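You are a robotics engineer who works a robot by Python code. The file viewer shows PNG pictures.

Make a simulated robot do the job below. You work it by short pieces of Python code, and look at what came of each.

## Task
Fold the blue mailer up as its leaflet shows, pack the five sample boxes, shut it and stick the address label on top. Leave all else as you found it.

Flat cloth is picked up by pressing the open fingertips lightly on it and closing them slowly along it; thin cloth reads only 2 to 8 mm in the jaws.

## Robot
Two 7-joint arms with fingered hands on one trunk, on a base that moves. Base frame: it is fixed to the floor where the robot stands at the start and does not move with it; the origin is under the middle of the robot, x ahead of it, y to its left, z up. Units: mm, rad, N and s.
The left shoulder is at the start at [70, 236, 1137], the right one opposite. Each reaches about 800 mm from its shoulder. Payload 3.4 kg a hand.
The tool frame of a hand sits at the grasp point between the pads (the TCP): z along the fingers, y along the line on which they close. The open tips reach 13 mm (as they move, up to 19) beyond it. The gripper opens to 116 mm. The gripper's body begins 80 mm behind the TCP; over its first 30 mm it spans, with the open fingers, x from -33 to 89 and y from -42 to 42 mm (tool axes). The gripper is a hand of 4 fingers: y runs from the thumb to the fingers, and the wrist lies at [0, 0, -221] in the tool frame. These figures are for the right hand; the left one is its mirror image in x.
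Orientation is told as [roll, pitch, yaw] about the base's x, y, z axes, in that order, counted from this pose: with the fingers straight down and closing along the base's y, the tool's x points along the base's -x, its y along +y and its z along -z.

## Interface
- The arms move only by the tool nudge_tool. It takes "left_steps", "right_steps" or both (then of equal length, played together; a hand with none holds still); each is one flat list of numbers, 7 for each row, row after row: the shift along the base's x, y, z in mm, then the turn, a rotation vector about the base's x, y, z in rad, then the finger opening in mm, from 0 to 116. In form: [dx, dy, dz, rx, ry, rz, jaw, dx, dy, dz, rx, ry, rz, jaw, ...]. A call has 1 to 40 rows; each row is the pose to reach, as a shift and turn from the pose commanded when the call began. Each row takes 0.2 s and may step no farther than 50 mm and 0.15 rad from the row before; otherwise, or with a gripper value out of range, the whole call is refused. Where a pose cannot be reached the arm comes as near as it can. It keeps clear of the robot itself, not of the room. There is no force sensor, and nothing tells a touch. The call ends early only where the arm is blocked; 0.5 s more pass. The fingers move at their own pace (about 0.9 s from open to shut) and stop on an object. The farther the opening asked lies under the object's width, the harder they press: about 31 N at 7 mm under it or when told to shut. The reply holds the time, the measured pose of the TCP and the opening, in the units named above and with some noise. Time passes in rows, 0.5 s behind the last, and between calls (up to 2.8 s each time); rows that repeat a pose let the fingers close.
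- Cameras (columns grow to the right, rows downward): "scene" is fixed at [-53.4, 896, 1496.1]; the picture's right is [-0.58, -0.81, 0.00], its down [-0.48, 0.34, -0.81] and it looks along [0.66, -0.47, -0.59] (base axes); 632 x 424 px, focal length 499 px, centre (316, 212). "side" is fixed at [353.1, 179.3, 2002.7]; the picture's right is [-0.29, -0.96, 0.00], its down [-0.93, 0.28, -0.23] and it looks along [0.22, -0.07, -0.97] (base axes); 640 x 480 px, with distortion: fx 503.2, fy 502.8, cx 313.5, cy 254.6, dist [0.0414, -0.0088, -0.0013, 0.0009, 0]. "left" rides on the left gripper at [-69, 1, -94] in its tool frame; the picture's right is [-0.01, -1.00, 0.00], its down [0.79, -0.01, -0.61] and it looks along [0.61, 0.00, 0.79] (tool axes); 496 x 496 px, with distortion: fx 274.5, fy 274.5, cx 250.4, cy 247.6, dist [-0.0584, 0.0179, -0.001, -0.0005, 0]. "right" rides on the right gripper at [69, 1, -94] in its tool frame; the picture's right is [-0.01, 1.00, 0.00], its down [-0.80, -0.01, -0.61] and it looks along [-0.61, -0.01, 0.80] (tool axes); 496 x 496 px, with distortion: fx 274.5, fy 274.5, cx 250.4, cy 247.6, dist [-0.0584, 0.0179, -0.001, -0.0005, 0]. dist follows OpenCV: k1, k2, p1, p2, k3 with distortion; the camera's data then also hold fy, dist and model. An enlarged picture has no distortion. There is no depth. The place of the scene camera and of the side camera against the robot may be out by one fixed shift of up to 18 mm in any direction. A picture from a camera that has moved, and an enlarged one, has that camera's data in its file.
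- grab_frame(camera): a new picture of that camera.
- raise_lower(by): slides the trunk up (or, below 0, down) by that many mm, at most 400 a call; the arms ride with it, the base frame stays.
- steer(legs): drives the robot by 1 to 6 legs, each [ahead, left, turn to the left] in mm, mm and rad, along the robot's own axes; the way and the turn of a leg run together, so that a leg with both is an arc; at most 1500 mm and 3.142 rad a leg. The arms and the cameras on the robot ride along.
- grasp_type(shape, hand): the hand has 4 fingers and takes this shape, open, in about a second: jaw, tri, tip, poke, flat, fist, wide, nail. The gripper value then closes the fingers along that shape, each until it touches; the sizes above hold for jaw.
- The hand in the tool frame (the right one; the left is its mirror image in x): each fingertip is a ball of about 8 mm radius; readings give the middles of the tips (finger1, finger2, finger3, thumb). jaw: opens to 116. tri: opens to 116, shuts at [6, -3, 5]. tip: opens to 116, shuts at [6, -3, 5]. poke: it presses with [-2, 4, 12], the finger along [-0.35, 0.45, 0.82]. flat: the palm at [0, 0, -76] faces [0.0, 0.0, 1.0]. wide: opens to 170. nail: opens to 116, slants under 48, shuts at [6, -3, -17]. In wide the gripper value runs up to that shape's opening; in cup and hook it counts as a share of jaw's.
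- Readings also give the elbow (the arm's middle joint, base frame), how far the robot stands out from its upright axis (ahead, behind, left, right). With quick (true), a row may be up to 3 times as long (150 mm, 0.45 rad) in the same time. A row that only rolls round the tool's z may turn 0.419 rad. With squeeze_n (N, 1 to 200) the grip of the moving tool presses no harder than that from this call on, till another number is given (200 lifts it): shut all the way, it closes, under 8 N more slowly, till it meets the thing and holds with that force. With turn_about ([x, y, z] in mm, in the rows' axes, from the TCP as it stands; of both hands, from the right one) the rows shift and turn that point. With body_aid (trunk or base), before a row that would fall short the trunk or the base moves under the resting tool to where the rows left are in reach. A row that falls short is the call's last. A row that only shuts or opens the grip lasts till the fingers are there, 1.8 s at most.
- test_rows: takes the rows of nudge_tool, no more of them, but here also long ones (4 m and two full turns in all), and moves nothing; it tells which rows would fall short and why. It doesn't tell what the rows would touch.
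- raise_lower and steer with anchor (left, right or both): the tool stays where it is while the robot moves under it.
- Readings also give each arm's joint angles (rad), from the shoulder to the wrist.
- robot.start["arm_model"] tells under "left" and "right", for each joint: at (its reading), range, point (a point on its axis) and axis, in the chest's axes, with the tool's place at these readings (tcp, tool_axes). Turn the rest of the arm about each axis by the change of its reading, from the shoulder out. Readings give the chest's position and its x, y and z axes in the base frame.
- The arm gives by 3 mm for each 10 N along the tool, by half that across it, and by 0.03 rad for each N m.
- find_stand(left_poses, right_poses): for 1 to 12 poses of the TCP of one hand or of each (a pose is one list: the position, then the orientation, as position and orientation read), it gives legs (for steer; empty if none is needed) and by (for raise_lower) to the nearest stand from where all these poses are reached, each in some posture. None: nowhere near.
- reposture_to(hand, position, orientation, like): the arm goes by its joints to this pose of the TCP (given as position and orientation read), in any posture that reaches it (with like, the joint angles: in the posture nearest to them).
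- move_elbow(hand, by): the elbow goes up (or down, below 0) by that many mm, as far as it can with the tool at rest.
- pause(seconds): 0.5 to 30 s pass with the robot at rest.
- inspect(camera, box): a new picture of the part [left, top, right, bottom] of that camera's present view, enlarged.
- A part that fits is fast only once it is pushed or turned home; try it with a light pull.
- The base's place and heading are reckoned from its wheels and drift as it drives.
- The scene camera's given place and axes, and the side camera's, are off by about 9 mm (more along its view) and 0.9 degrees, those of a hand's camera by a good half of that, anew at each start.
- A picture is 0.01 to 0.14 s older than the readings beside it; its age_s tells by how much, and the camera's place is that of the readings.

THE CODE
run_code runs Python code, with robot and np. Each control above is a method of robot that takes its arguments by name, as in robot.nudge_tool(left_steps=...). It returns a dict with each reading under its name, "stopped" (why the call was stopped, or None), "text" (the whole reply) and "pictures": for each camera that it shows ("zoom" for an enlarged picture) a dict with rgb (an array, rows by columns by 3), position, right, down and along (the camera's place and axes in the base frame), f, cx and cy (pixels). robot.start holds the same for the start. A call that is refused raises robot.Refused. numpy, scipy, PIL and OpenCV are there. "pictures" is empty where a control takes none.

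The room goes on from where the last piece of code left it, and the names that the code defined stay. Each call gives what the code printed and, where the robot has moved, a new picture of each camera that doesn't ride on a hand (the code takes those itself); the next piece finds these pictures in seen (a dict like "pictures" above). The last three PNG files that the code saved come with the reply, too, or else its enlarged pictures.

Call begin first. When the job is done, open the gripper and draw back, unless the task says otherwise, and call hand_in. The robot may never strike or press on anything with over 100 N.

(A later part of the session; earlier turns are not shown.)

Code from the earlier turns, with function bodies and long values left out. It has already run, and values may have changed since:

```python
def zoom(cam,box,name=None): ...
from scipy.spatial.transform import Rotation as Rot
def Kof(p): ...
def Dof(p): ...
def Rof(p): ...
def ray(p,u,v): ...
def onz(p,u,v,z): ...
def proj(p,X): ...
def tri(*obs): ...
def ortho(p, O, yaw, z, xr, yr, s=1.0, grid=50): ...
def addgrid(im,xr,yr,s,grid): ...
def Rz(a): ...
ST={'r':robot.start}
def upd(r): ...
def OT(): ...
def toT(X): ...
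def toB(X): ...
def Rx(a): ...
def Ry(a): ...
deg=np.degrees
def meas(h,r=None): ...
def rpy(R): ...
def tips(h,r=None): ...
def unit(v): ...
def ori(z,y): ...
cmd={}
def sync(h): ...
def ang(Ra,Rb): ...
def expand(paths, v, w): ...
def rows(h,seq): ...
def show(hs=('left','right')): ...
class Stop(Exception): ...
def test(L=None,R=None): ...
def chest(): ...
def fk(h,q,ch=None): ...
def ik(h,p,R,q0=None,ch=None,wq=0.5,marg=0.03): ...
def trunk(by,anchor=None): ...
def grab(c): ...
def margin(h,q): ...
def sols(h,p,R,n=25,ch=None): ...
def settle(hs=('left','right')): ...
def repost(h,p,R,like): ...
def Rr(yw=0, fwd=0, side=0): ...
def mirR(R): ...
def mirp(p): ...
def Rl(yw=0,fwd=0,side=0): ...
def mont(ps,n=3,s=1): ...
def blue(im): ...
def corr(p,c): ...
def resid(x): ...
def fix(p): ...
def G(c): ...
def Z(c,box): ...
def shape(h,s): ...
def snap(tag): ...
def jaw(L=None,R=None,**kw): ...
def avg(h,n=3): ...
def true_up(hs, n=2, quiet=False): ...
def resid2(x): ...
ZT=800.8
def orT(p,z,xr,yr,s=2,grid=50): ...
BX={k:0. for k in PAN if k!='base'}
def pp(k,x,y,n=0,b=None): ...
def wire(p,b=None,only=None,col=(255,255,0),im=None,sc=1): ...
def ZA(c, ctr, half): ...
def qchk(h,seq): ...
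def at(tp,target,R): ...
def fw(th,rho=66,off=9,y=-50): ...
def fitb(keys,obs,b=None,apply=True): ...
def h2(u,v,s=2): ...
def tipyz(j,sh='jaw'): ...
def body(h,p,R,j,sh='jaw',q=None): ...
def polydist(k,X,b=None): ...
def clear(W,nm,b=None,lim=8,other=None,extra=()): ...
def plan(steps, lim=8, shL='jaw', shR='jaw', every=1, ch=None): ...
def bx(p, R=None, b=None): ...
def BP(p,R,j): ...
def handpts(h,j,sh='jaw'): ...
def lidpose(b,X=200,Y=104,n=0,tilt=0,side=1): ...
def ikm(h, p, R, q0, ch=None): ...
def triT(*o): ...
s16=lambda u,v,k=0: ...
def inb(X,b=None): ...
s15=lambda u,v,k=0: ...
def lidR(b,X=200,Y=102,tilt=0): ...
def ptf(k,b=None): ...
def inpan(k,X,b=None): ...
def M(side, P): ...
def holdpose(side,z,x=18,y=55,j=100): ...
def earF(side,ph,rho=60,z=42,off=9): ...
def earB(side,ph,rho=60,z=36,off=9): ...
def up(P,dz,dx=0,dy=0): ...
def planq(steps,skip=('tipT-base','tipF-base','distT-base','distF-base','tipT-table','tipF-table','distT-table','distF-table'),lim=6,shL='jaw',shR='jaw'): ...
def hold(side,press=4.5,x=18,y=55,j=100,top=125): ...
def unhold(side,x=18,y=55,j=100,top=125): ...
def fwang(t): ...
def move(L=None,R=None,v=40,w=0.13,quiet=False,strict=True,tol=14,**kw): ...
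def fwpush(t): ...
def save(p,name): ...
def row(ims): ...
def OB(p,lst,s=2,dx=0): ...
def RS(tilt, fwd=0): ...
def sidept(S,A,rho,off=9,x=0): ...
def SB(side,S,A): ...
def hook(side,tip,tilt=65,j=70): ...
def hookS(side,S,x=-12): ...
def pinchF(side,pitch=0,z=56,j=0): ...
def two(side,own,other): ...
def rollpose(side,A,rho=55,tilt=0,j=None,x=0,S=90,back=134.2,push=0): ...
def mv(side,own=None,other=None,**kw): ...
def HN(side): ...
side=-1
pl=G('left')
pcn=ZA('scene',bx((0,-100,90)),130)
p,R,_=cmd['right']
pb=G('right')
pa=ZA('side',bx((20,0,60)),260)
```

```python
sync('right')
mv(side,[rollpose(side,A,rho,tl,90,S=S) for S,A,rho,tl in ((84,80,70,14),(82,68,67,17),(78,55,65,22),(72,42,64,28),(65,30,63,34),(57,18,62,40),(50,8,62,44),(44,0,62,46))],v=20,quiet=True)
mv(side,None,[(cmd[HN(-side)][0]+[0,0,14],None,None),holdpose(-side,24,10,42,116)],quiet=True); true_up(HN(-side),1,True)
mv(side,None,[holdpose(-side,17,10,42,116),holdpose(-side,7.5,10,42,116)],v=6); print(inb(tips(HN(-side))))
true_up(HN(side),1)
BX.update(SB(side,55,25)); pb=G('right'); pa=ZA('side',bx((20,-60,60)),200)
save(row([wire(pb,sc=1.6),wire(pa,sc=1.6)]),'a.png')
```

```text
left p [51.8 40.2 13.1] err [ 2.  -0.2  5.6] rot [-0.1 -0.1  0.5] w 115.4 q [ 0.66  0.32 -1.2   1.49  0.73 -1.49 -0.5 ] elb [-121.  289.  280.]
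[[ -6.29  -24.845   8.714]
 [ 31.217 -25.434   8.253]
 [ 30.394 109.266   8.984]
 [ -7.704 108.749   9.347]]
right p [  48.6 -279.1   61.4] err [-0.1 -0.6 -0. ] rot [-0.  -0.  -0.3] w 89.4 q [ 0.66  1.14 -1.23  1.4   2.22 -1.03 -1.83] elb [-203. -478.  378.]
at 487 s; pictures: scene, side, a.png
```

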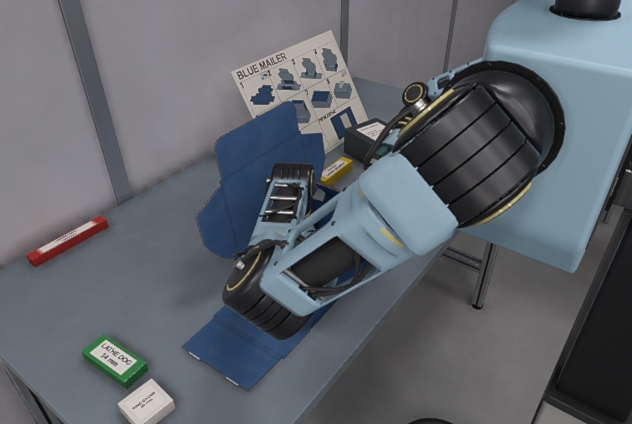

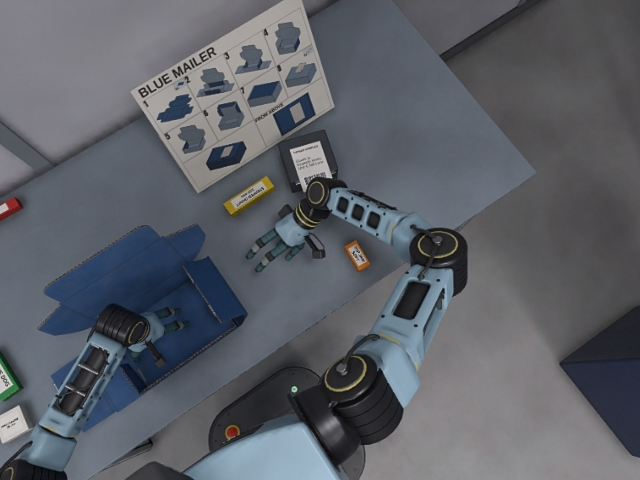

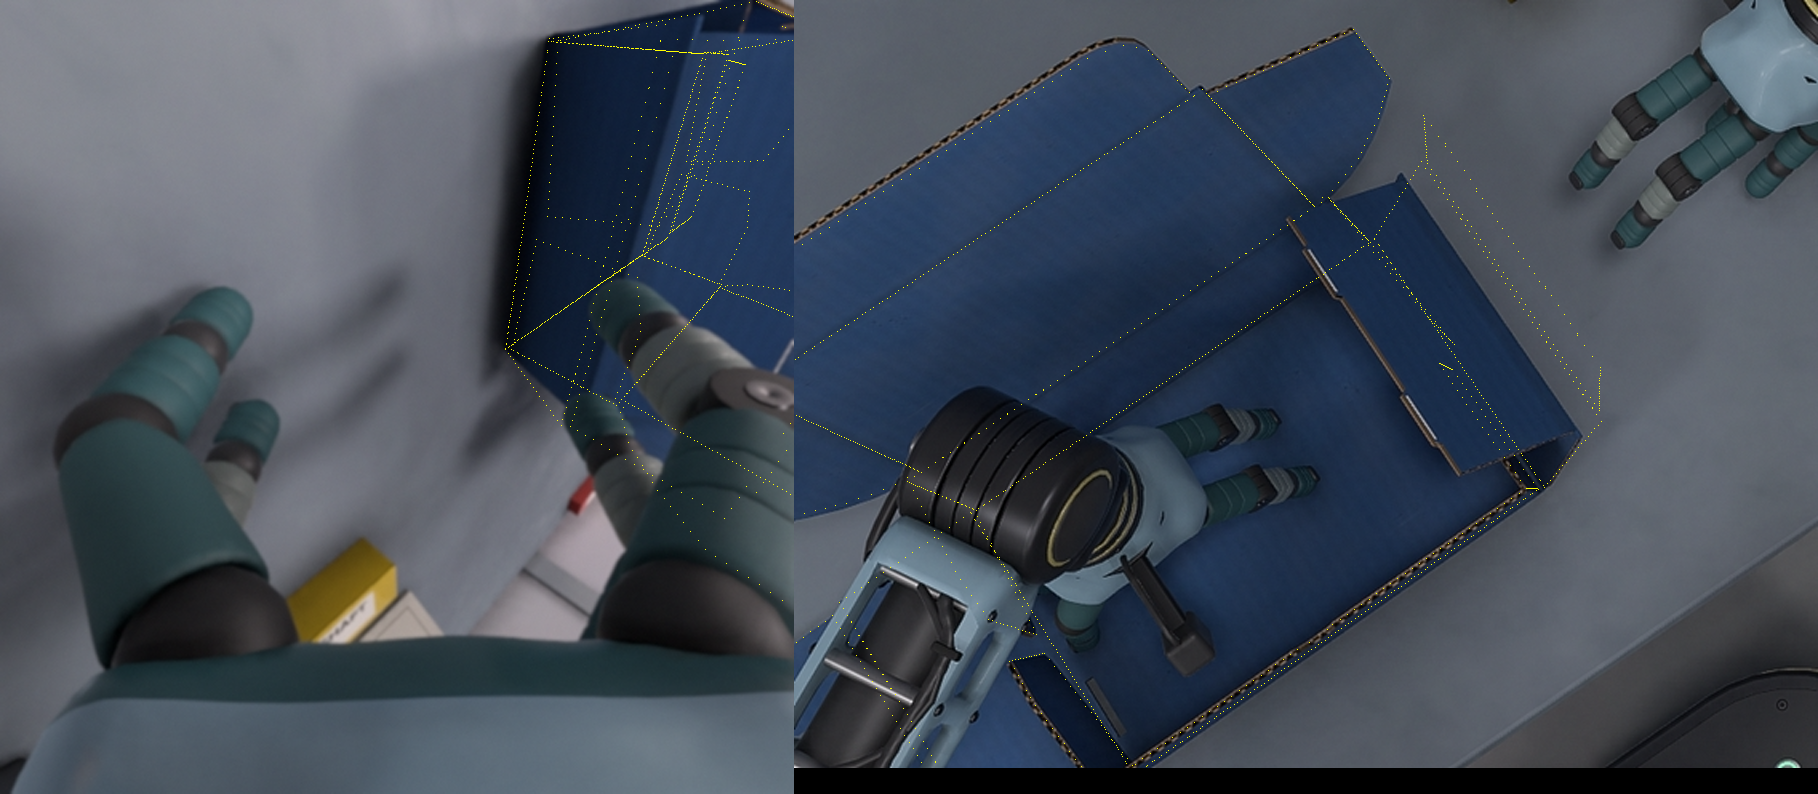

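```python
BX['Rr']=30
fitb(['Sr','Ir'],OB(pa,[(('Sr',-82,-203.5),(1581,437)),(('Sr',82,-203.5),(1401,175)),(('Ir',-75,-285),(1460,474)),(('Ir',75,-285),(1289,218))],1.6,794))
S0=BX['Sr']; A0=BX['Rr']+BX['Ir']
seq=[rollpose(side,A0-25,55,35,90,S=S0-8),rollpose(side,A0-10,53,30,90,S=S0)]
for f in (.2,.4,.6,.8,1): seq.append(rollpose(side,A0+(72-A0)*f,52,28-10*f,90,S=S0+(90-S0)*f))
for A,tl in ((80,16),(88,14),(96,12),(104,10),(112,8),(120,6)): seq.append(rollpose(side,A,52,tl,90))
mv(side,seq[:-4],v=15,squeeze_n=1,tol=9); print(inb(tips(HN(side))))
mv(side,seq[-4:-2],v=15,tol=9); print(inb(tips(HN(side))))
mv(side,seq[-2:],v=15,tol=9); print(inb(tips(HN(side))))
BX.update(SB(side,90,120))
pb=G(HN(side)); pa=ZA('side',bx((0,-100,40)),150)
save(row([wire(pb,sc=1.6),wire(pa,sc=1.6)]),'a.png')
```

```text
{'Sr': 64.8, 'Ir': 40.2} resid mm [-0.6 -2.1 -1.  -1.9 -0.2 -0.7 -0.8 -0.2]
right p [  43.2 -124.4   87.5] err [-1.2 -1.   1.3] rot [ 0.3 -0.1 -0.4] w 89.3 q [ 1.    0.83 -1.47  1.88  1.23 -1.17 -0.56] elb [-121. -423.  374.]
[[ -19.975  -69.66    95.726]
 [  17.72   -70.372   96.309]
 [  17.426 -172.936   70.747]
 [ -20.873 -173.066   69.431]]
right p [  44.3 -122.    76.7] err [-0.   0.3  2.1] rot [ 0.1 -0.1 -0.2] w 89.3 q [ 1.    0.77 -1.5   1.84  1.18 -1.22 -0.52] elb [-115. -413.  368.]
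[[ -18.537  -66.15    81.169]
 [  18.86   -66.698   82.451]
 [  18.837 -171.615   63.583]
 [ -19.464 -171.986   62.339]]
right p [  44.9 -124.    67. ] err [0.4 1.1 3.8] rot [ 0.1  0.1 -0.2] w 89.9 q [ 1.01  0.72 -1.53  1.81  1.13 -1.26 -0.48] elb [-100. -404.  364.]
[[ -18.051  -67.935   67.679]
 [  19.744  -69.231   67.278]
 [  19.281 -174.385   57.498]
 [ -19.023 -174.84    56.406]]
at 493 s; pictures: scene, side, a.png
```

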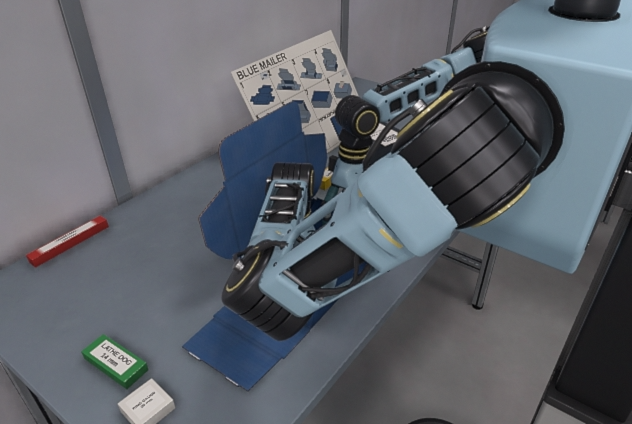

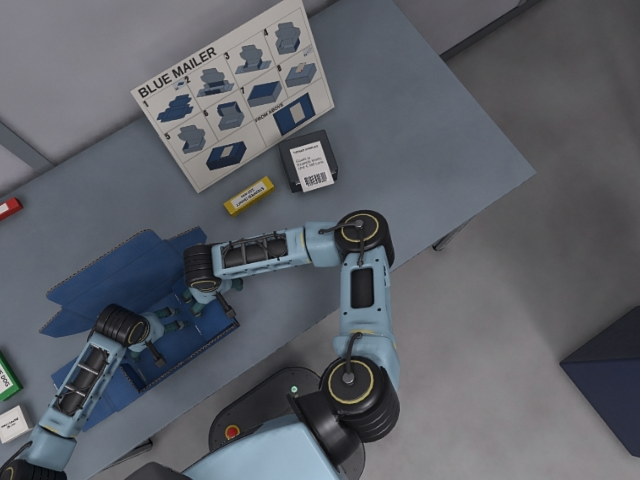

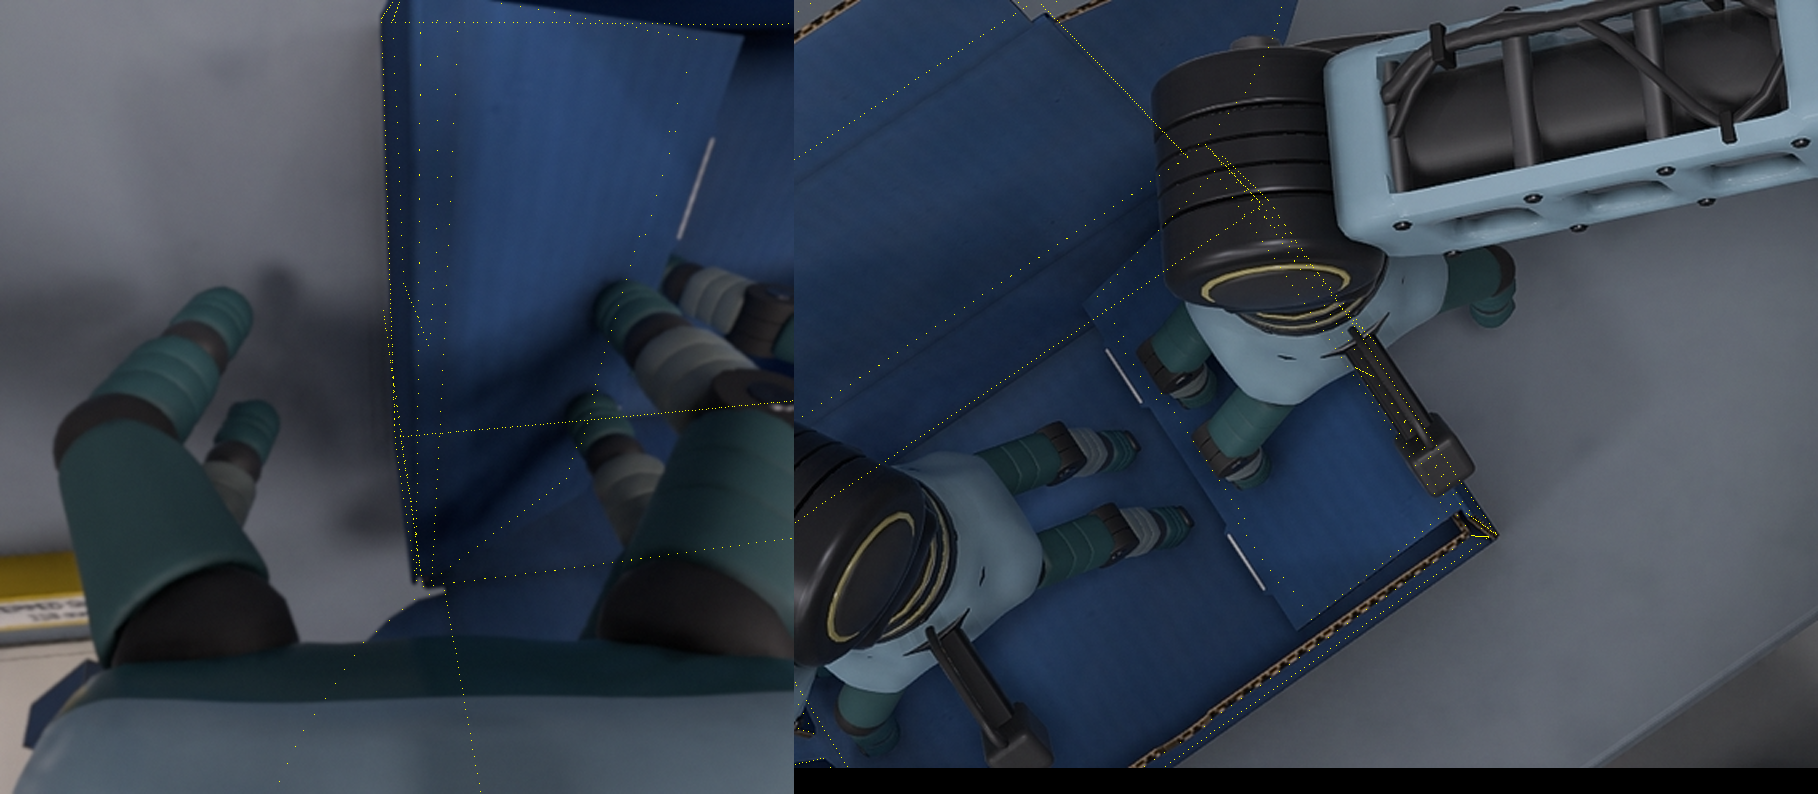

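```python
def rep(h):
    p,R=meas(h); print('err',(p-cmd[h][0]).round(1),'rot',deg(Rot.from_matrix(R@cmd[h][1].T).as_rotvec()).round(1),'w',ST['r'][h+'_width'],'tips',inb(tips(h))[:2].round(0).tolist())
for A,tl in ((128,4),(136,2),(144,0),(152,-2),(160,-4)):
    mv(side,[rollpose(side,A,52,tl,90)],v=6,tol=8,quiet=True); rep(HN(side))
BX.update(SB(side,90,160))
pb=G(HN(side)); pa=ZA('side',bx((0,-100,40)),150)
save(row([wire(pb,sc=1.6),wire(pa,sc=1.6)]),'a.png')
```

```text
err [0.1 1.1 1.5] rot [ 0.4  0.  -0.1] w 89.7 tips [[-19.0, -72.0, 58.0], [19.0, -74.0, 58.0]]
err [ 0.4 -0.2  1.8] rot [ 0.5 -0.  -0.1] w 89.7 tips [[-18.0, -77.0, 52.0], [20.0, -76.0, 53.0]]
err [-0.4  1.7  1.8] rot [0.2 0.1 0. ] w 89.1 tips [[-19.0, -80.0, 46.0], [19.0, -80.0, 47.0]]
err [-0.8  3.  -0.3] rot [ 0.5  0.1 -0.1] w 88.4 tips [[-20.0, -83.0, 40.0], [19.0, -84.0, 40.0]]
err [-1.9  2.2 -0. ] rot [ 0.1 -0.2 -0.2] w 90.1 tips [[-20.0, -91.0, 34.0], [18.0, -89.0, 34.0]]
at 498 s; pictures: scene, side, a.png
```

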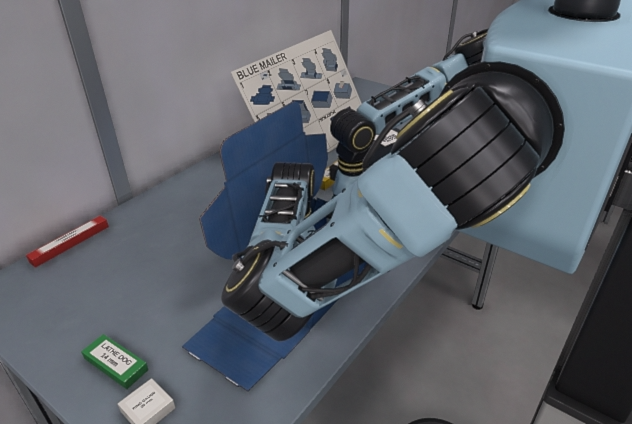

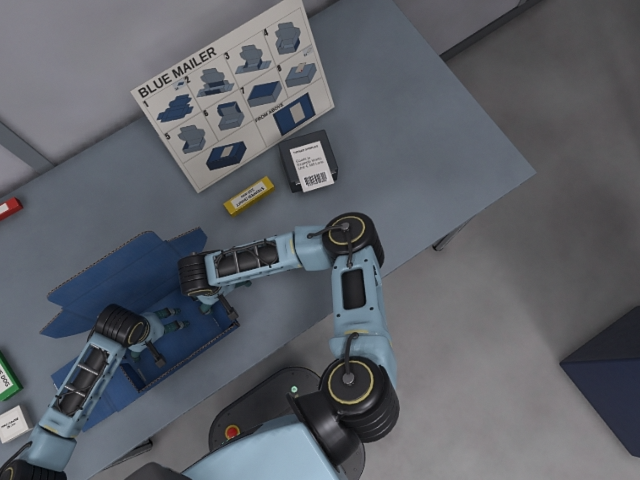

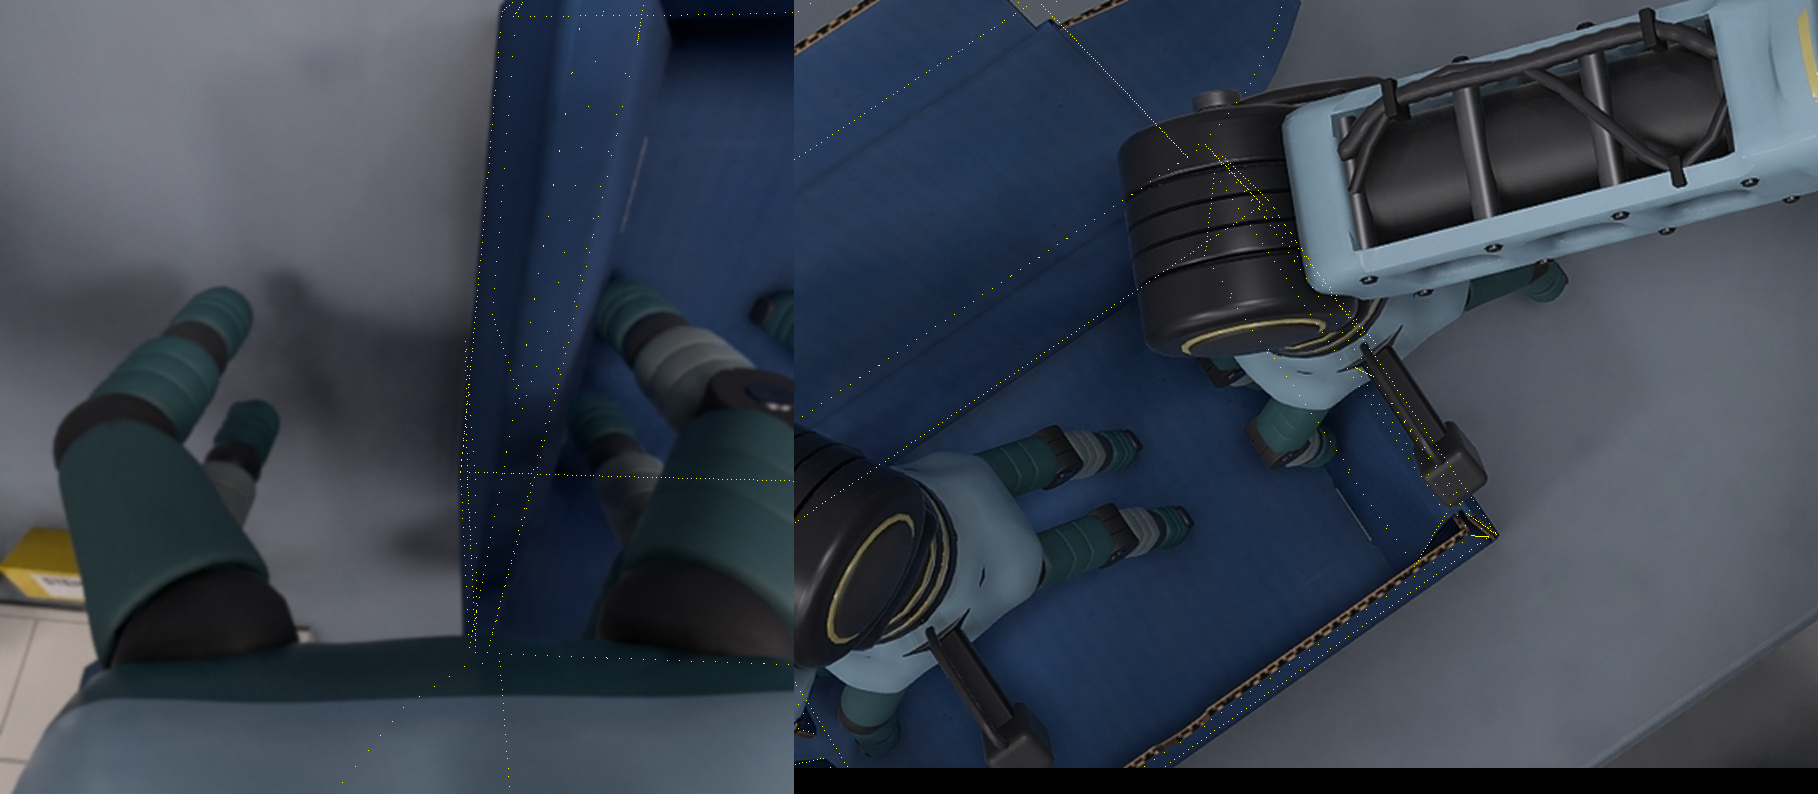

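```python
for A,tl in ((165,-5),(169,-6),(173,-7),(177,-7),(180,-7),(183,-7)):
    mv(side,[rollpose(side,A,53,tl,90)],v=6,tol=8,quiet=True); rep(HN(side))
BX.update(SB(side,90,180))
pb=G(HN(side)); pa=ZA('side',bx((0,-100,20)),110); show()
save(row([mont([pb],1,1.6),mont([pa],1,1.6)]),'a.png')
```

```text
err [-1.3  1.2  1.4] rot [-0.2  0.1 -0.2] w 89.2 tips [[-20.0, -95.0, 34.0], [18.0, -96.0, 33.0]]
err [-0.6  1.9  1.4] rot [ 0.   0.  -0.2] w 90.0 tips [[-19.0, -97.0, 30.0], [18.0, -98.0, 31.0]]
err [-1.   4.4  2.9] rot [ 0.8 -0.4 -0.1] w 90.2 tips [[-20.0, -97.0, 31.0], [18.0, -97.0, 33.0]]
err [-1.   5.7  3.9] rot [ 0.9 -0.2 -0.1] w 90.2 tips [[-19.0, -99.0, 31.0], [19.0, -99.0, 32.0]]
err [0.2 6.4 3.4] rot [ 1.2 -0.4 -0.1] w 89.9 tips [[-18.0, -102.0, 31.0], [20.0, -102.0, 30.0]]
err [-0.1  7.2  2.6] rot [ 1.3 -0.4 -0. ] w 89.9 tips [[-19.0, -104.0, 29.0], [19.0, -104.0, 29.0]]
left p [51.6 39.7 13.9] err [ 1.8 -0.8  6.4] rot [-0.  -0.3  0.4] w 115.7 q [ 0.66  0.31 -1.2   1.48  0.72 -1.5  -0.49] elb [-119.  289.  279.]
right p [  45.5 -159.4   39.3] err [-0.1  7.2  2.6] rot [ 1.3 -0.4 -0. ] w 89.9 q [ 1.01  0.67 -1.6   1.74  1.01 -1.37 -0.44] elb [-100. -389.  358.]
at 503 s; pictures: scene, side, a.png
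```

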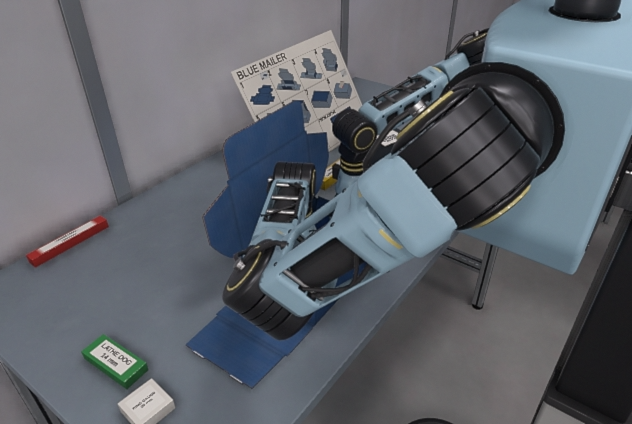

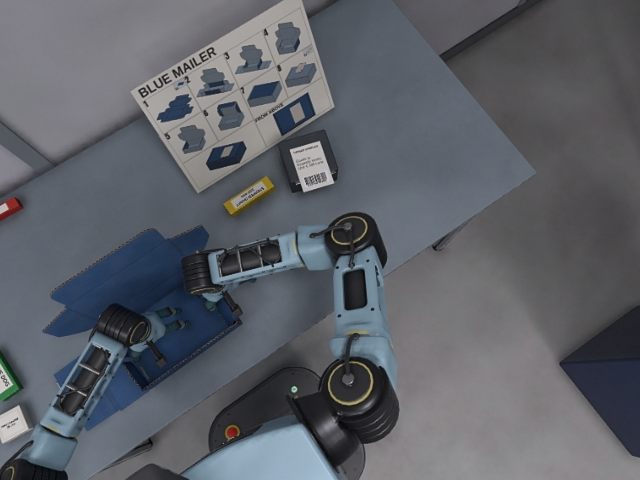

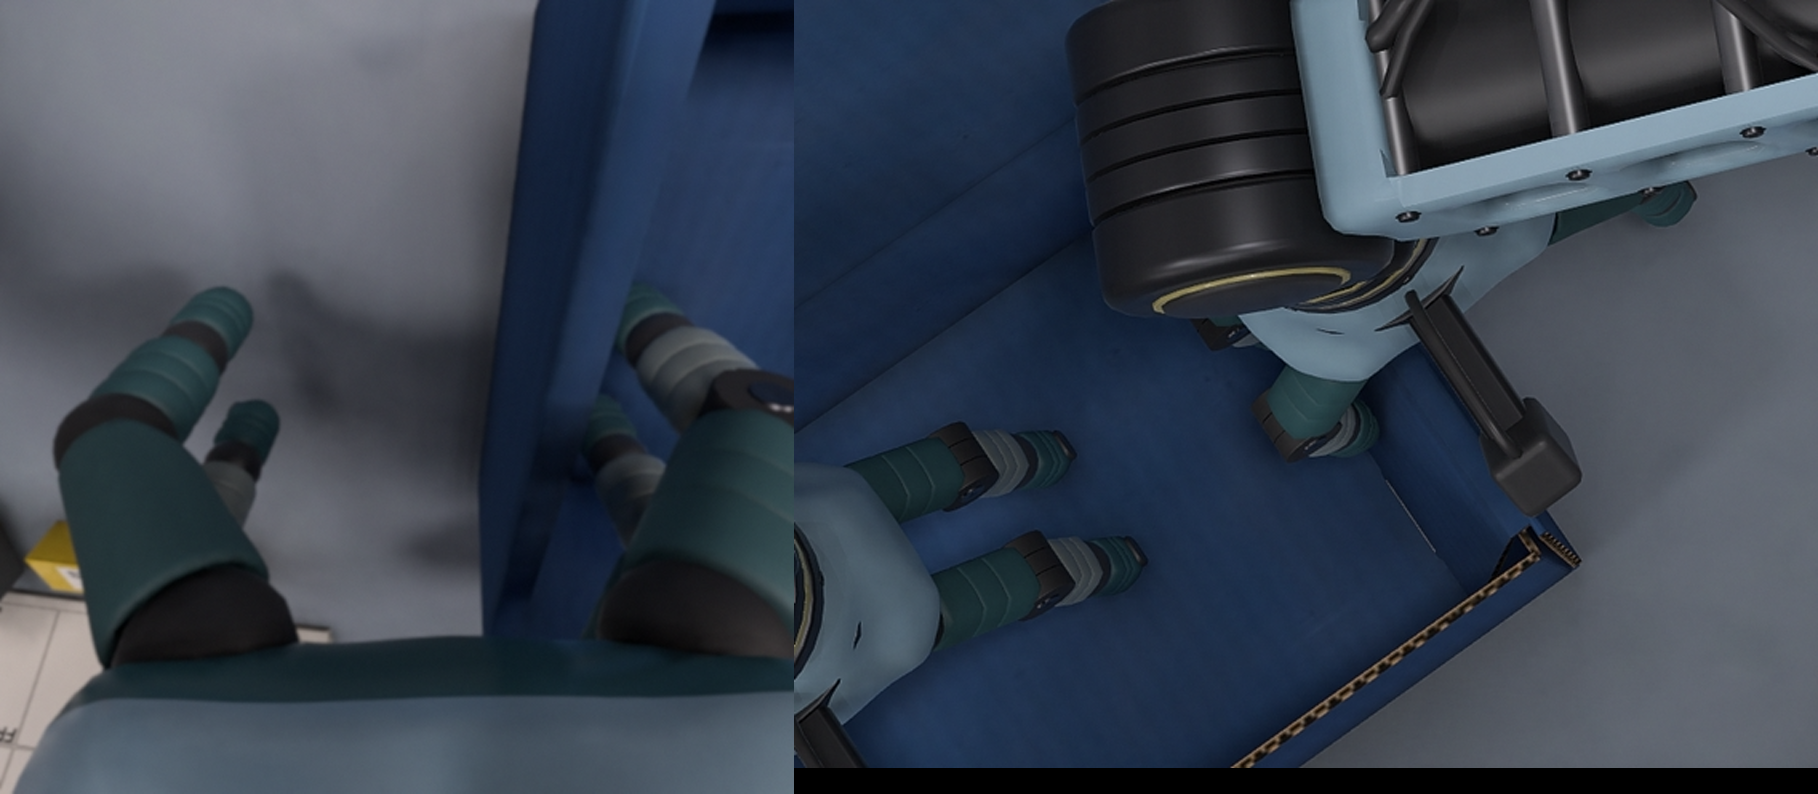

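```python
pa2=ZA('side',bx((20,0,60)),260); pl=G('left')
save(mont([pa2],1,2),'a.png'); save(mont([pl],1,1.6),'b.png')
```

```text
at 503 s; pictures: a.png, b.png
```

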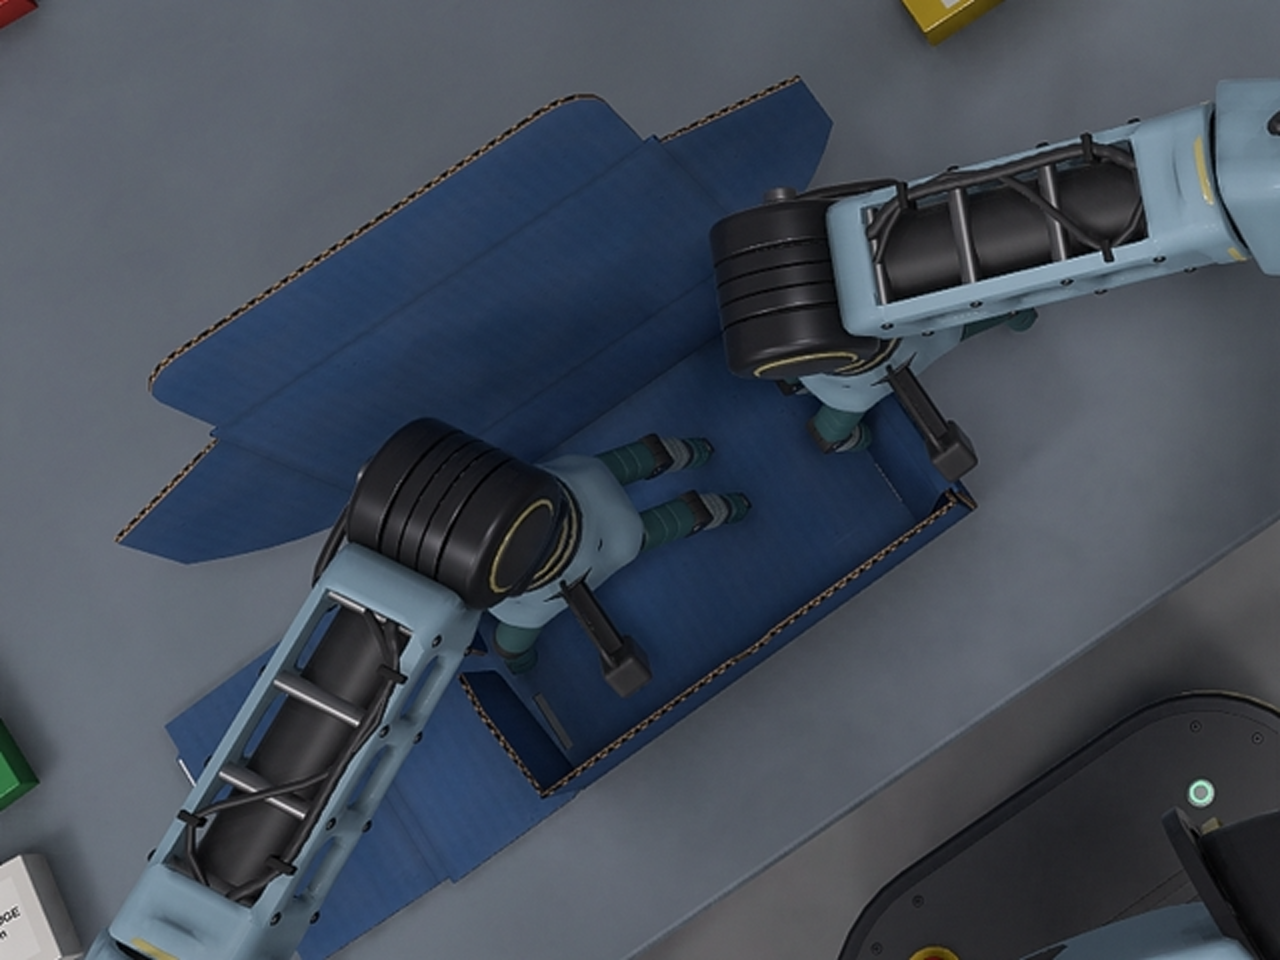

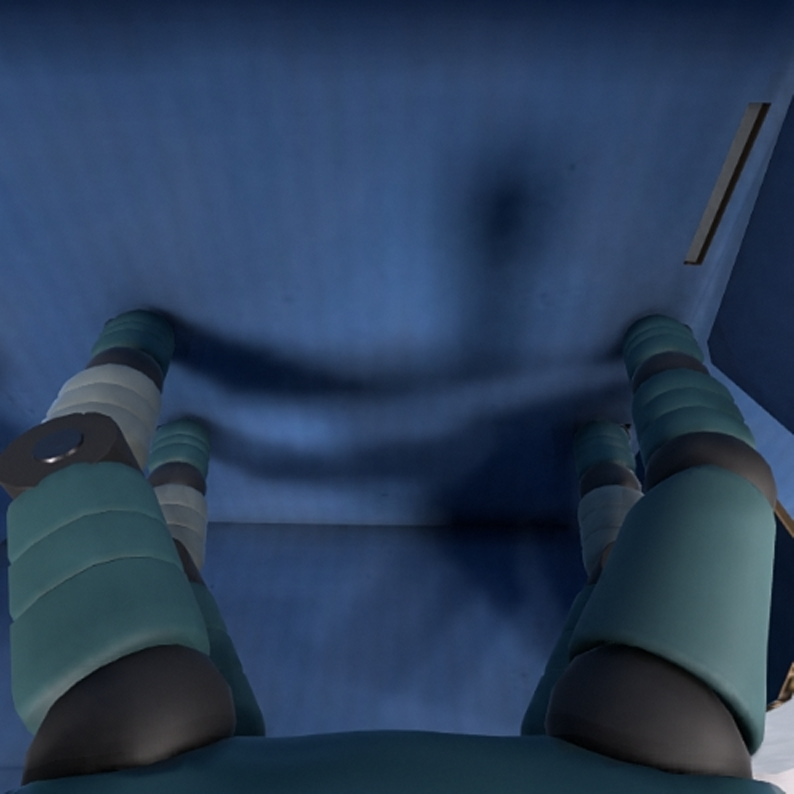

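```python
fitb(['x','y','yaw','F','B'],OB(pa2,[(('Dr',287,-182),(798,77)),(('Dl',287,182),(116,541)),(('Il',75,285),(165,724)),(('Sl',-82,203.5),(454,882)),(('F',-158,122),(543,796)),(('F',-158,-122),(956,502)),(('base',-43,119.5),(555,722))])+OB(pl,[(('base',-43,119.5),(725,190))],1.6))
for u,v in ((1387,480),(1435,552),(1463,590)): print(inb(toT(onz(pa,*h2(u-794,v,1.6),ZT+2))))
for u,v in ((1528,528),(1546,533),(1548,512)): print(inb(toT(onz(pa,*h2(u-794,v,1.6),ZT+79))))
print(inb(tips('right')),inb(tips('left')))
```

```text
{'x': 41.5, 'y': -8.8, 'yaw': 2.1, 'F': 85.3, 'B': 86.4} resid mm [ 0.9 -0.  -0.1 -0.4  0.6  0.9 -0.4 -0.9  0.6  0.2 -0.1 -0.7 -1.9 -1.2  0.8 -1.1]
[-32.095 -94.093   2.   ]
[-56.969 -93.693   2.   ]
[-70.46  -94.086   2.   ]
[ -80.741 -122.971   79.   ]
[ -84.637 -126.053   79.   ]
[ -80.38  -129.595   79.   ]
[[ -19.978  -97.072   28.636]
 [  17.923  -96.776   29.24 ]
 [  16.981 -203.756   40.771]
 [ -21.317 -204.217   39.477]] [[ -7.168 -16.997  10.271]
 [ 30.635 -17.789   9.36 ]
 [ 31.151 110.709   7.833]
 [ -6.553 115.302  10.54 ]]
at 503 s; pictures: none, as the robot has not moved
```

```python
pz=ZA('side',bx((-65,-110,50)),50); pq=Z('right',[250,0,496,246])
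BX.update(Sr=88,Rr=100,Ir=65)
save(row([mont([pz],1,1.6),mont([pq],1,1.6)]),'a.png'); save(wire(pz,sc=1.6,only=['Sr','Rr','Ir','EFr','F','base']),'b.png')
```

```text
at 503 s; pictures: a.png, b.png
```

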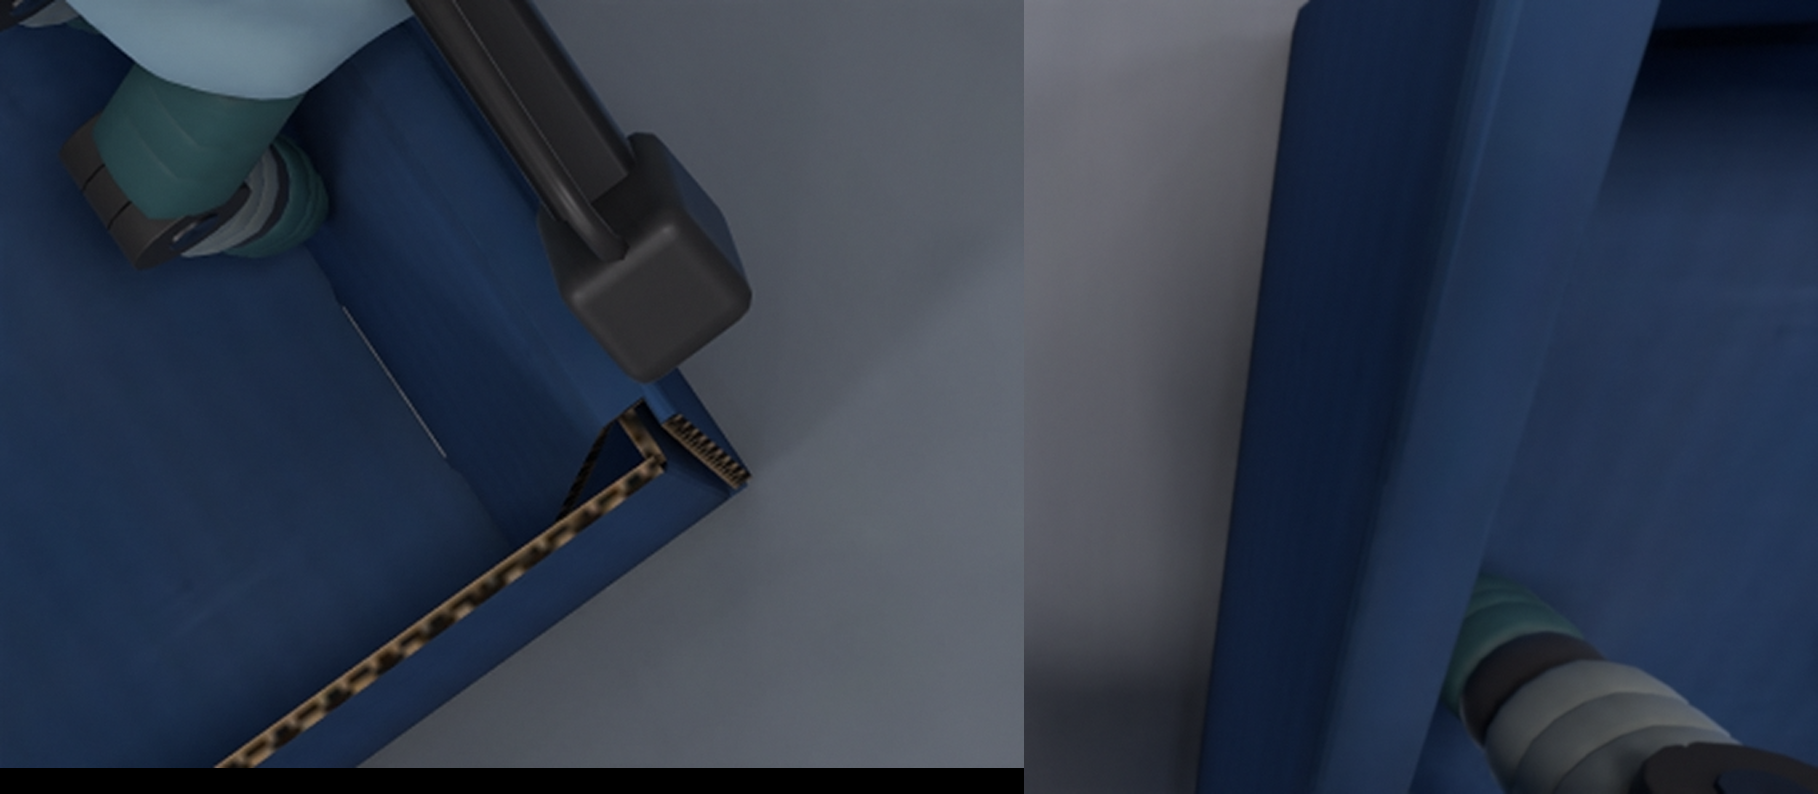

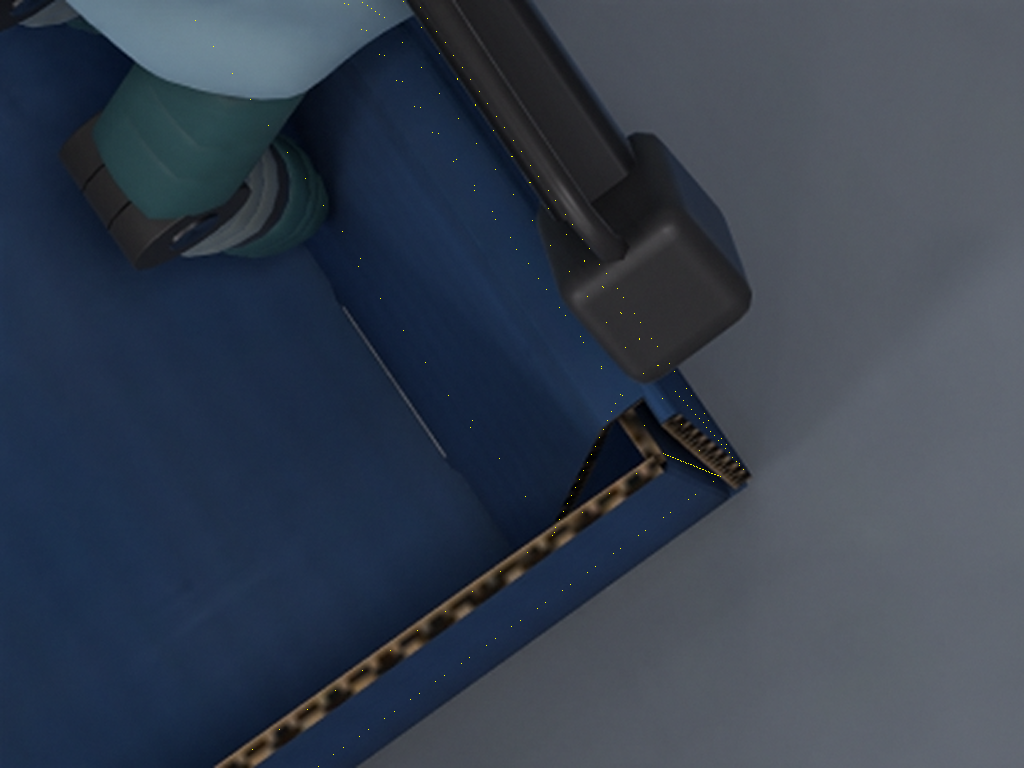

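```python
mv(side,[rollpose(side,A,53,tl,90) for A,tl in ((160,-4),(148,-1),(136,2),(124,4),(112,6))],v=12,quiet=True)
mv(side,None,[(cmd[HN(-side)][0]+[0,0,14],None,None),holdpose(-side,24,10,42,116)],quiet=True); true_up(HN(-side),1,True)
mv(side,None,[holdpose(-side,17,10,42,116),holdpose(-side,7.5,10,42,116)],v=6); print(inb(tips(HN(-side))))
BX.update(Sr=85,Rr=80,Ir=60); pb=G('right'); pa=ZA('side',bx((0,-100,40)),150)
save(row([wire(pb,sc=1.6),wire(pa,sc=1.6)]),'a.png'); rep('right')
```

```text
left p [51.1 29.9 12.2] err [ 1.2 -3.6  4.7] rot [-0.2 -0.1 -0.2] w 115.3 q [ 0.66  0.29 -1.2   1.46  0.72 -1.49 -0.5 ] elb [-117.  280.  277.]
[[ -8.16  -27.282   7.259]
 [ 30.339 -27.21    8.036]
 [ 30.187 104.49    7.639]
 [ -7.909 105.619   7.46 ]]
err [-2.6  0.8 -0.7] rot [-0.3 -0.  -0.1] w 89.4 tips [[-22.0, -66.0, 70.0], [17.0, -66.0, 71.0]]
at 508 s; pictures: scene, side, a.png
```

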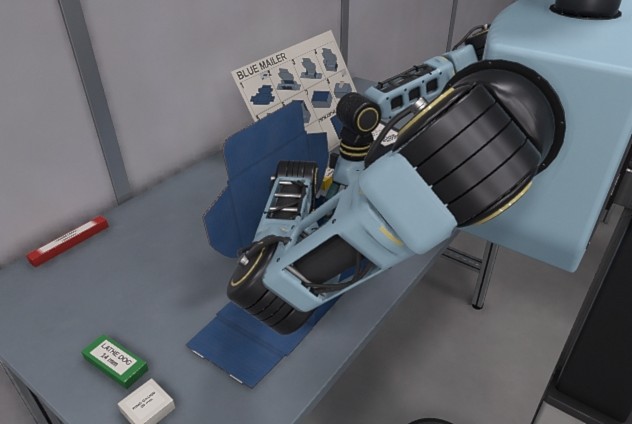

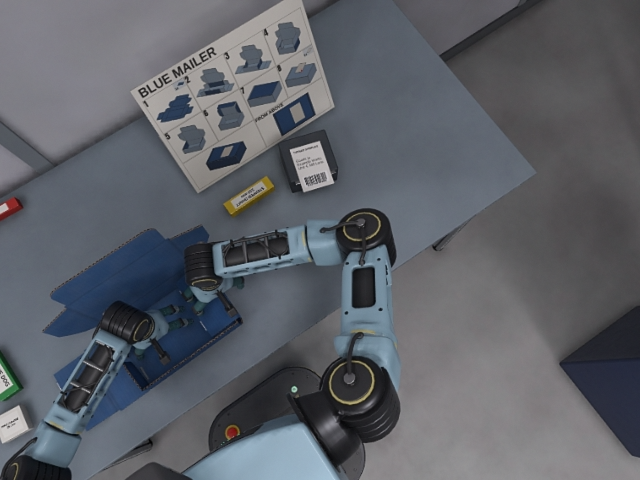

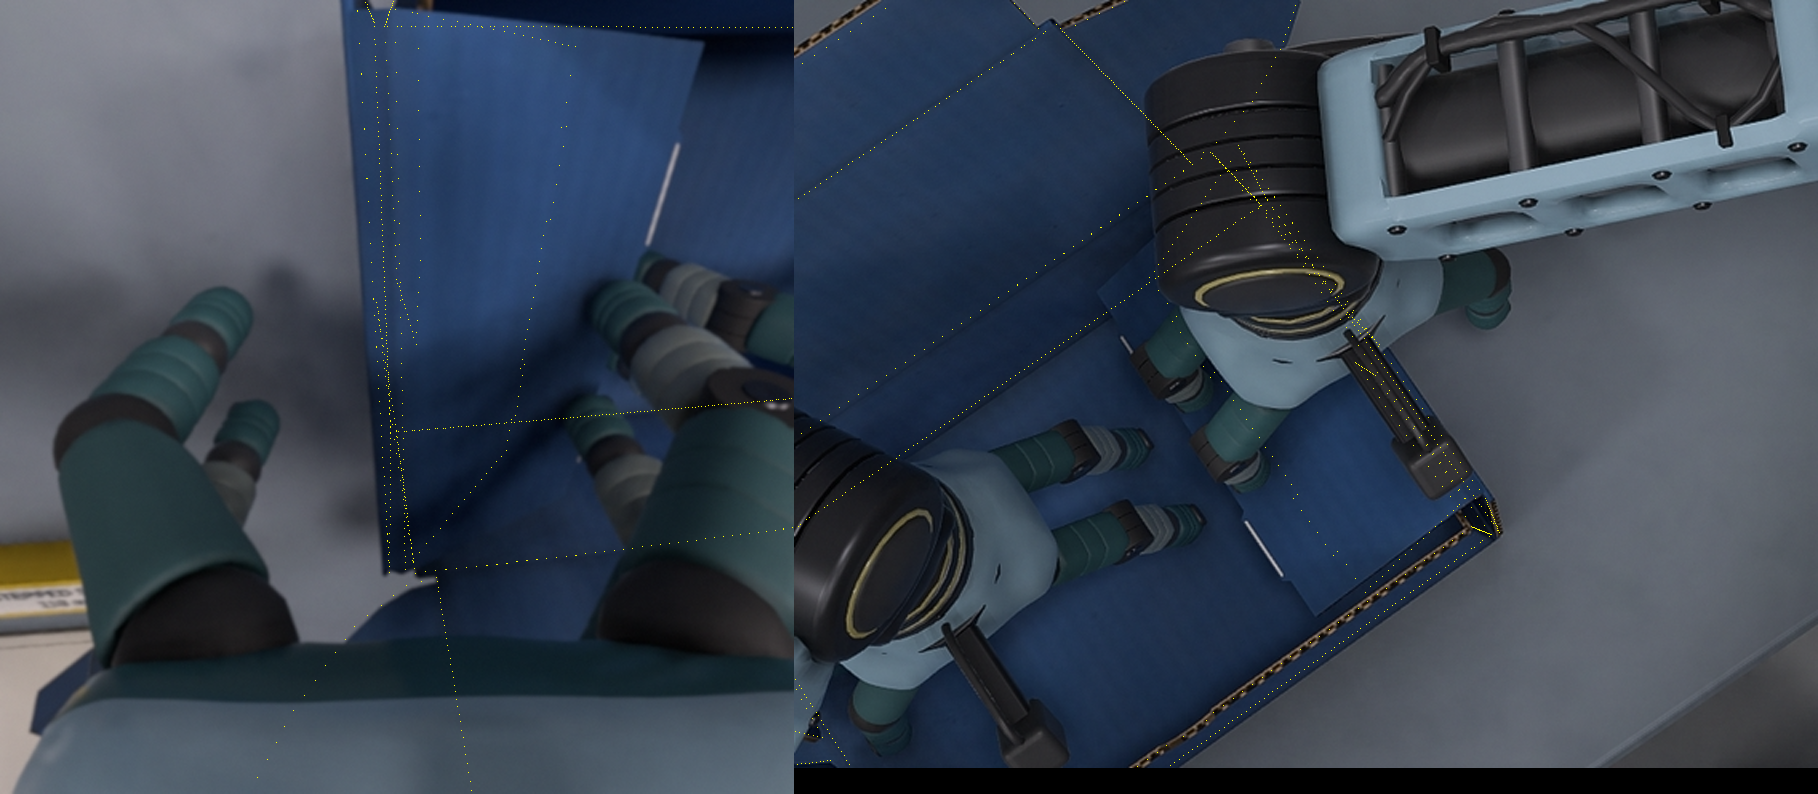

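```python
for A,rho,tl in ((116,58,4),(124,61,3),(132,63,2),(140,65,1),(148,67,0),(155,68,0),(160,68,0)):
    mv(side,[rollpose(side,A,rho,tl,90,x=2)],v=8,tol=8,quiet=True)
rep('right')
def astride(side,y,z,j,x=2): return M(side,((x,y,z+4.7),RS(0),j))
print(inb(cmd['right'][0]))
mv(side,[astride(side,136,18.5,60),astride(side,128,18,20),astride(side,123,18,0),astride(side,123,18,0),astride(side,123,18,0),astride(side,123,18,0)],squeeze_n=200,tol=12,quiet=True); rep('right'); print(inb(tips('right')))
pb=G('right'); pa=ZA('side',bx((0,-100,20)),110)
save(row([mont([pb],1,1.6),mont([pa],1,1.6)]),'a.png')
```

```text
err [ 0.5  0.7 -1. ] rot [ 0.2  0.  -0.1] w 90.1 tips [[-16.0, -87.0, 19.0], [22.0, -86.0, 18.0]]
[   2.    -140.328   24.09 ]
err [ 0.3  0.4 -1.3] rot [ 0.1  0.  -0.1] w 49.0 tips [[-17.0, -70.0, 17.0], [21.0, -69.0, 16.0]]
[[ -16.546  -69.685   16.853]
 [  21.355  -68.86    16.054]
 [  21.402 -146.16    16.177]
 [ -15.992 -142.987   16.88 ]]
at 518 s; pictures: scene, side, a.png
```

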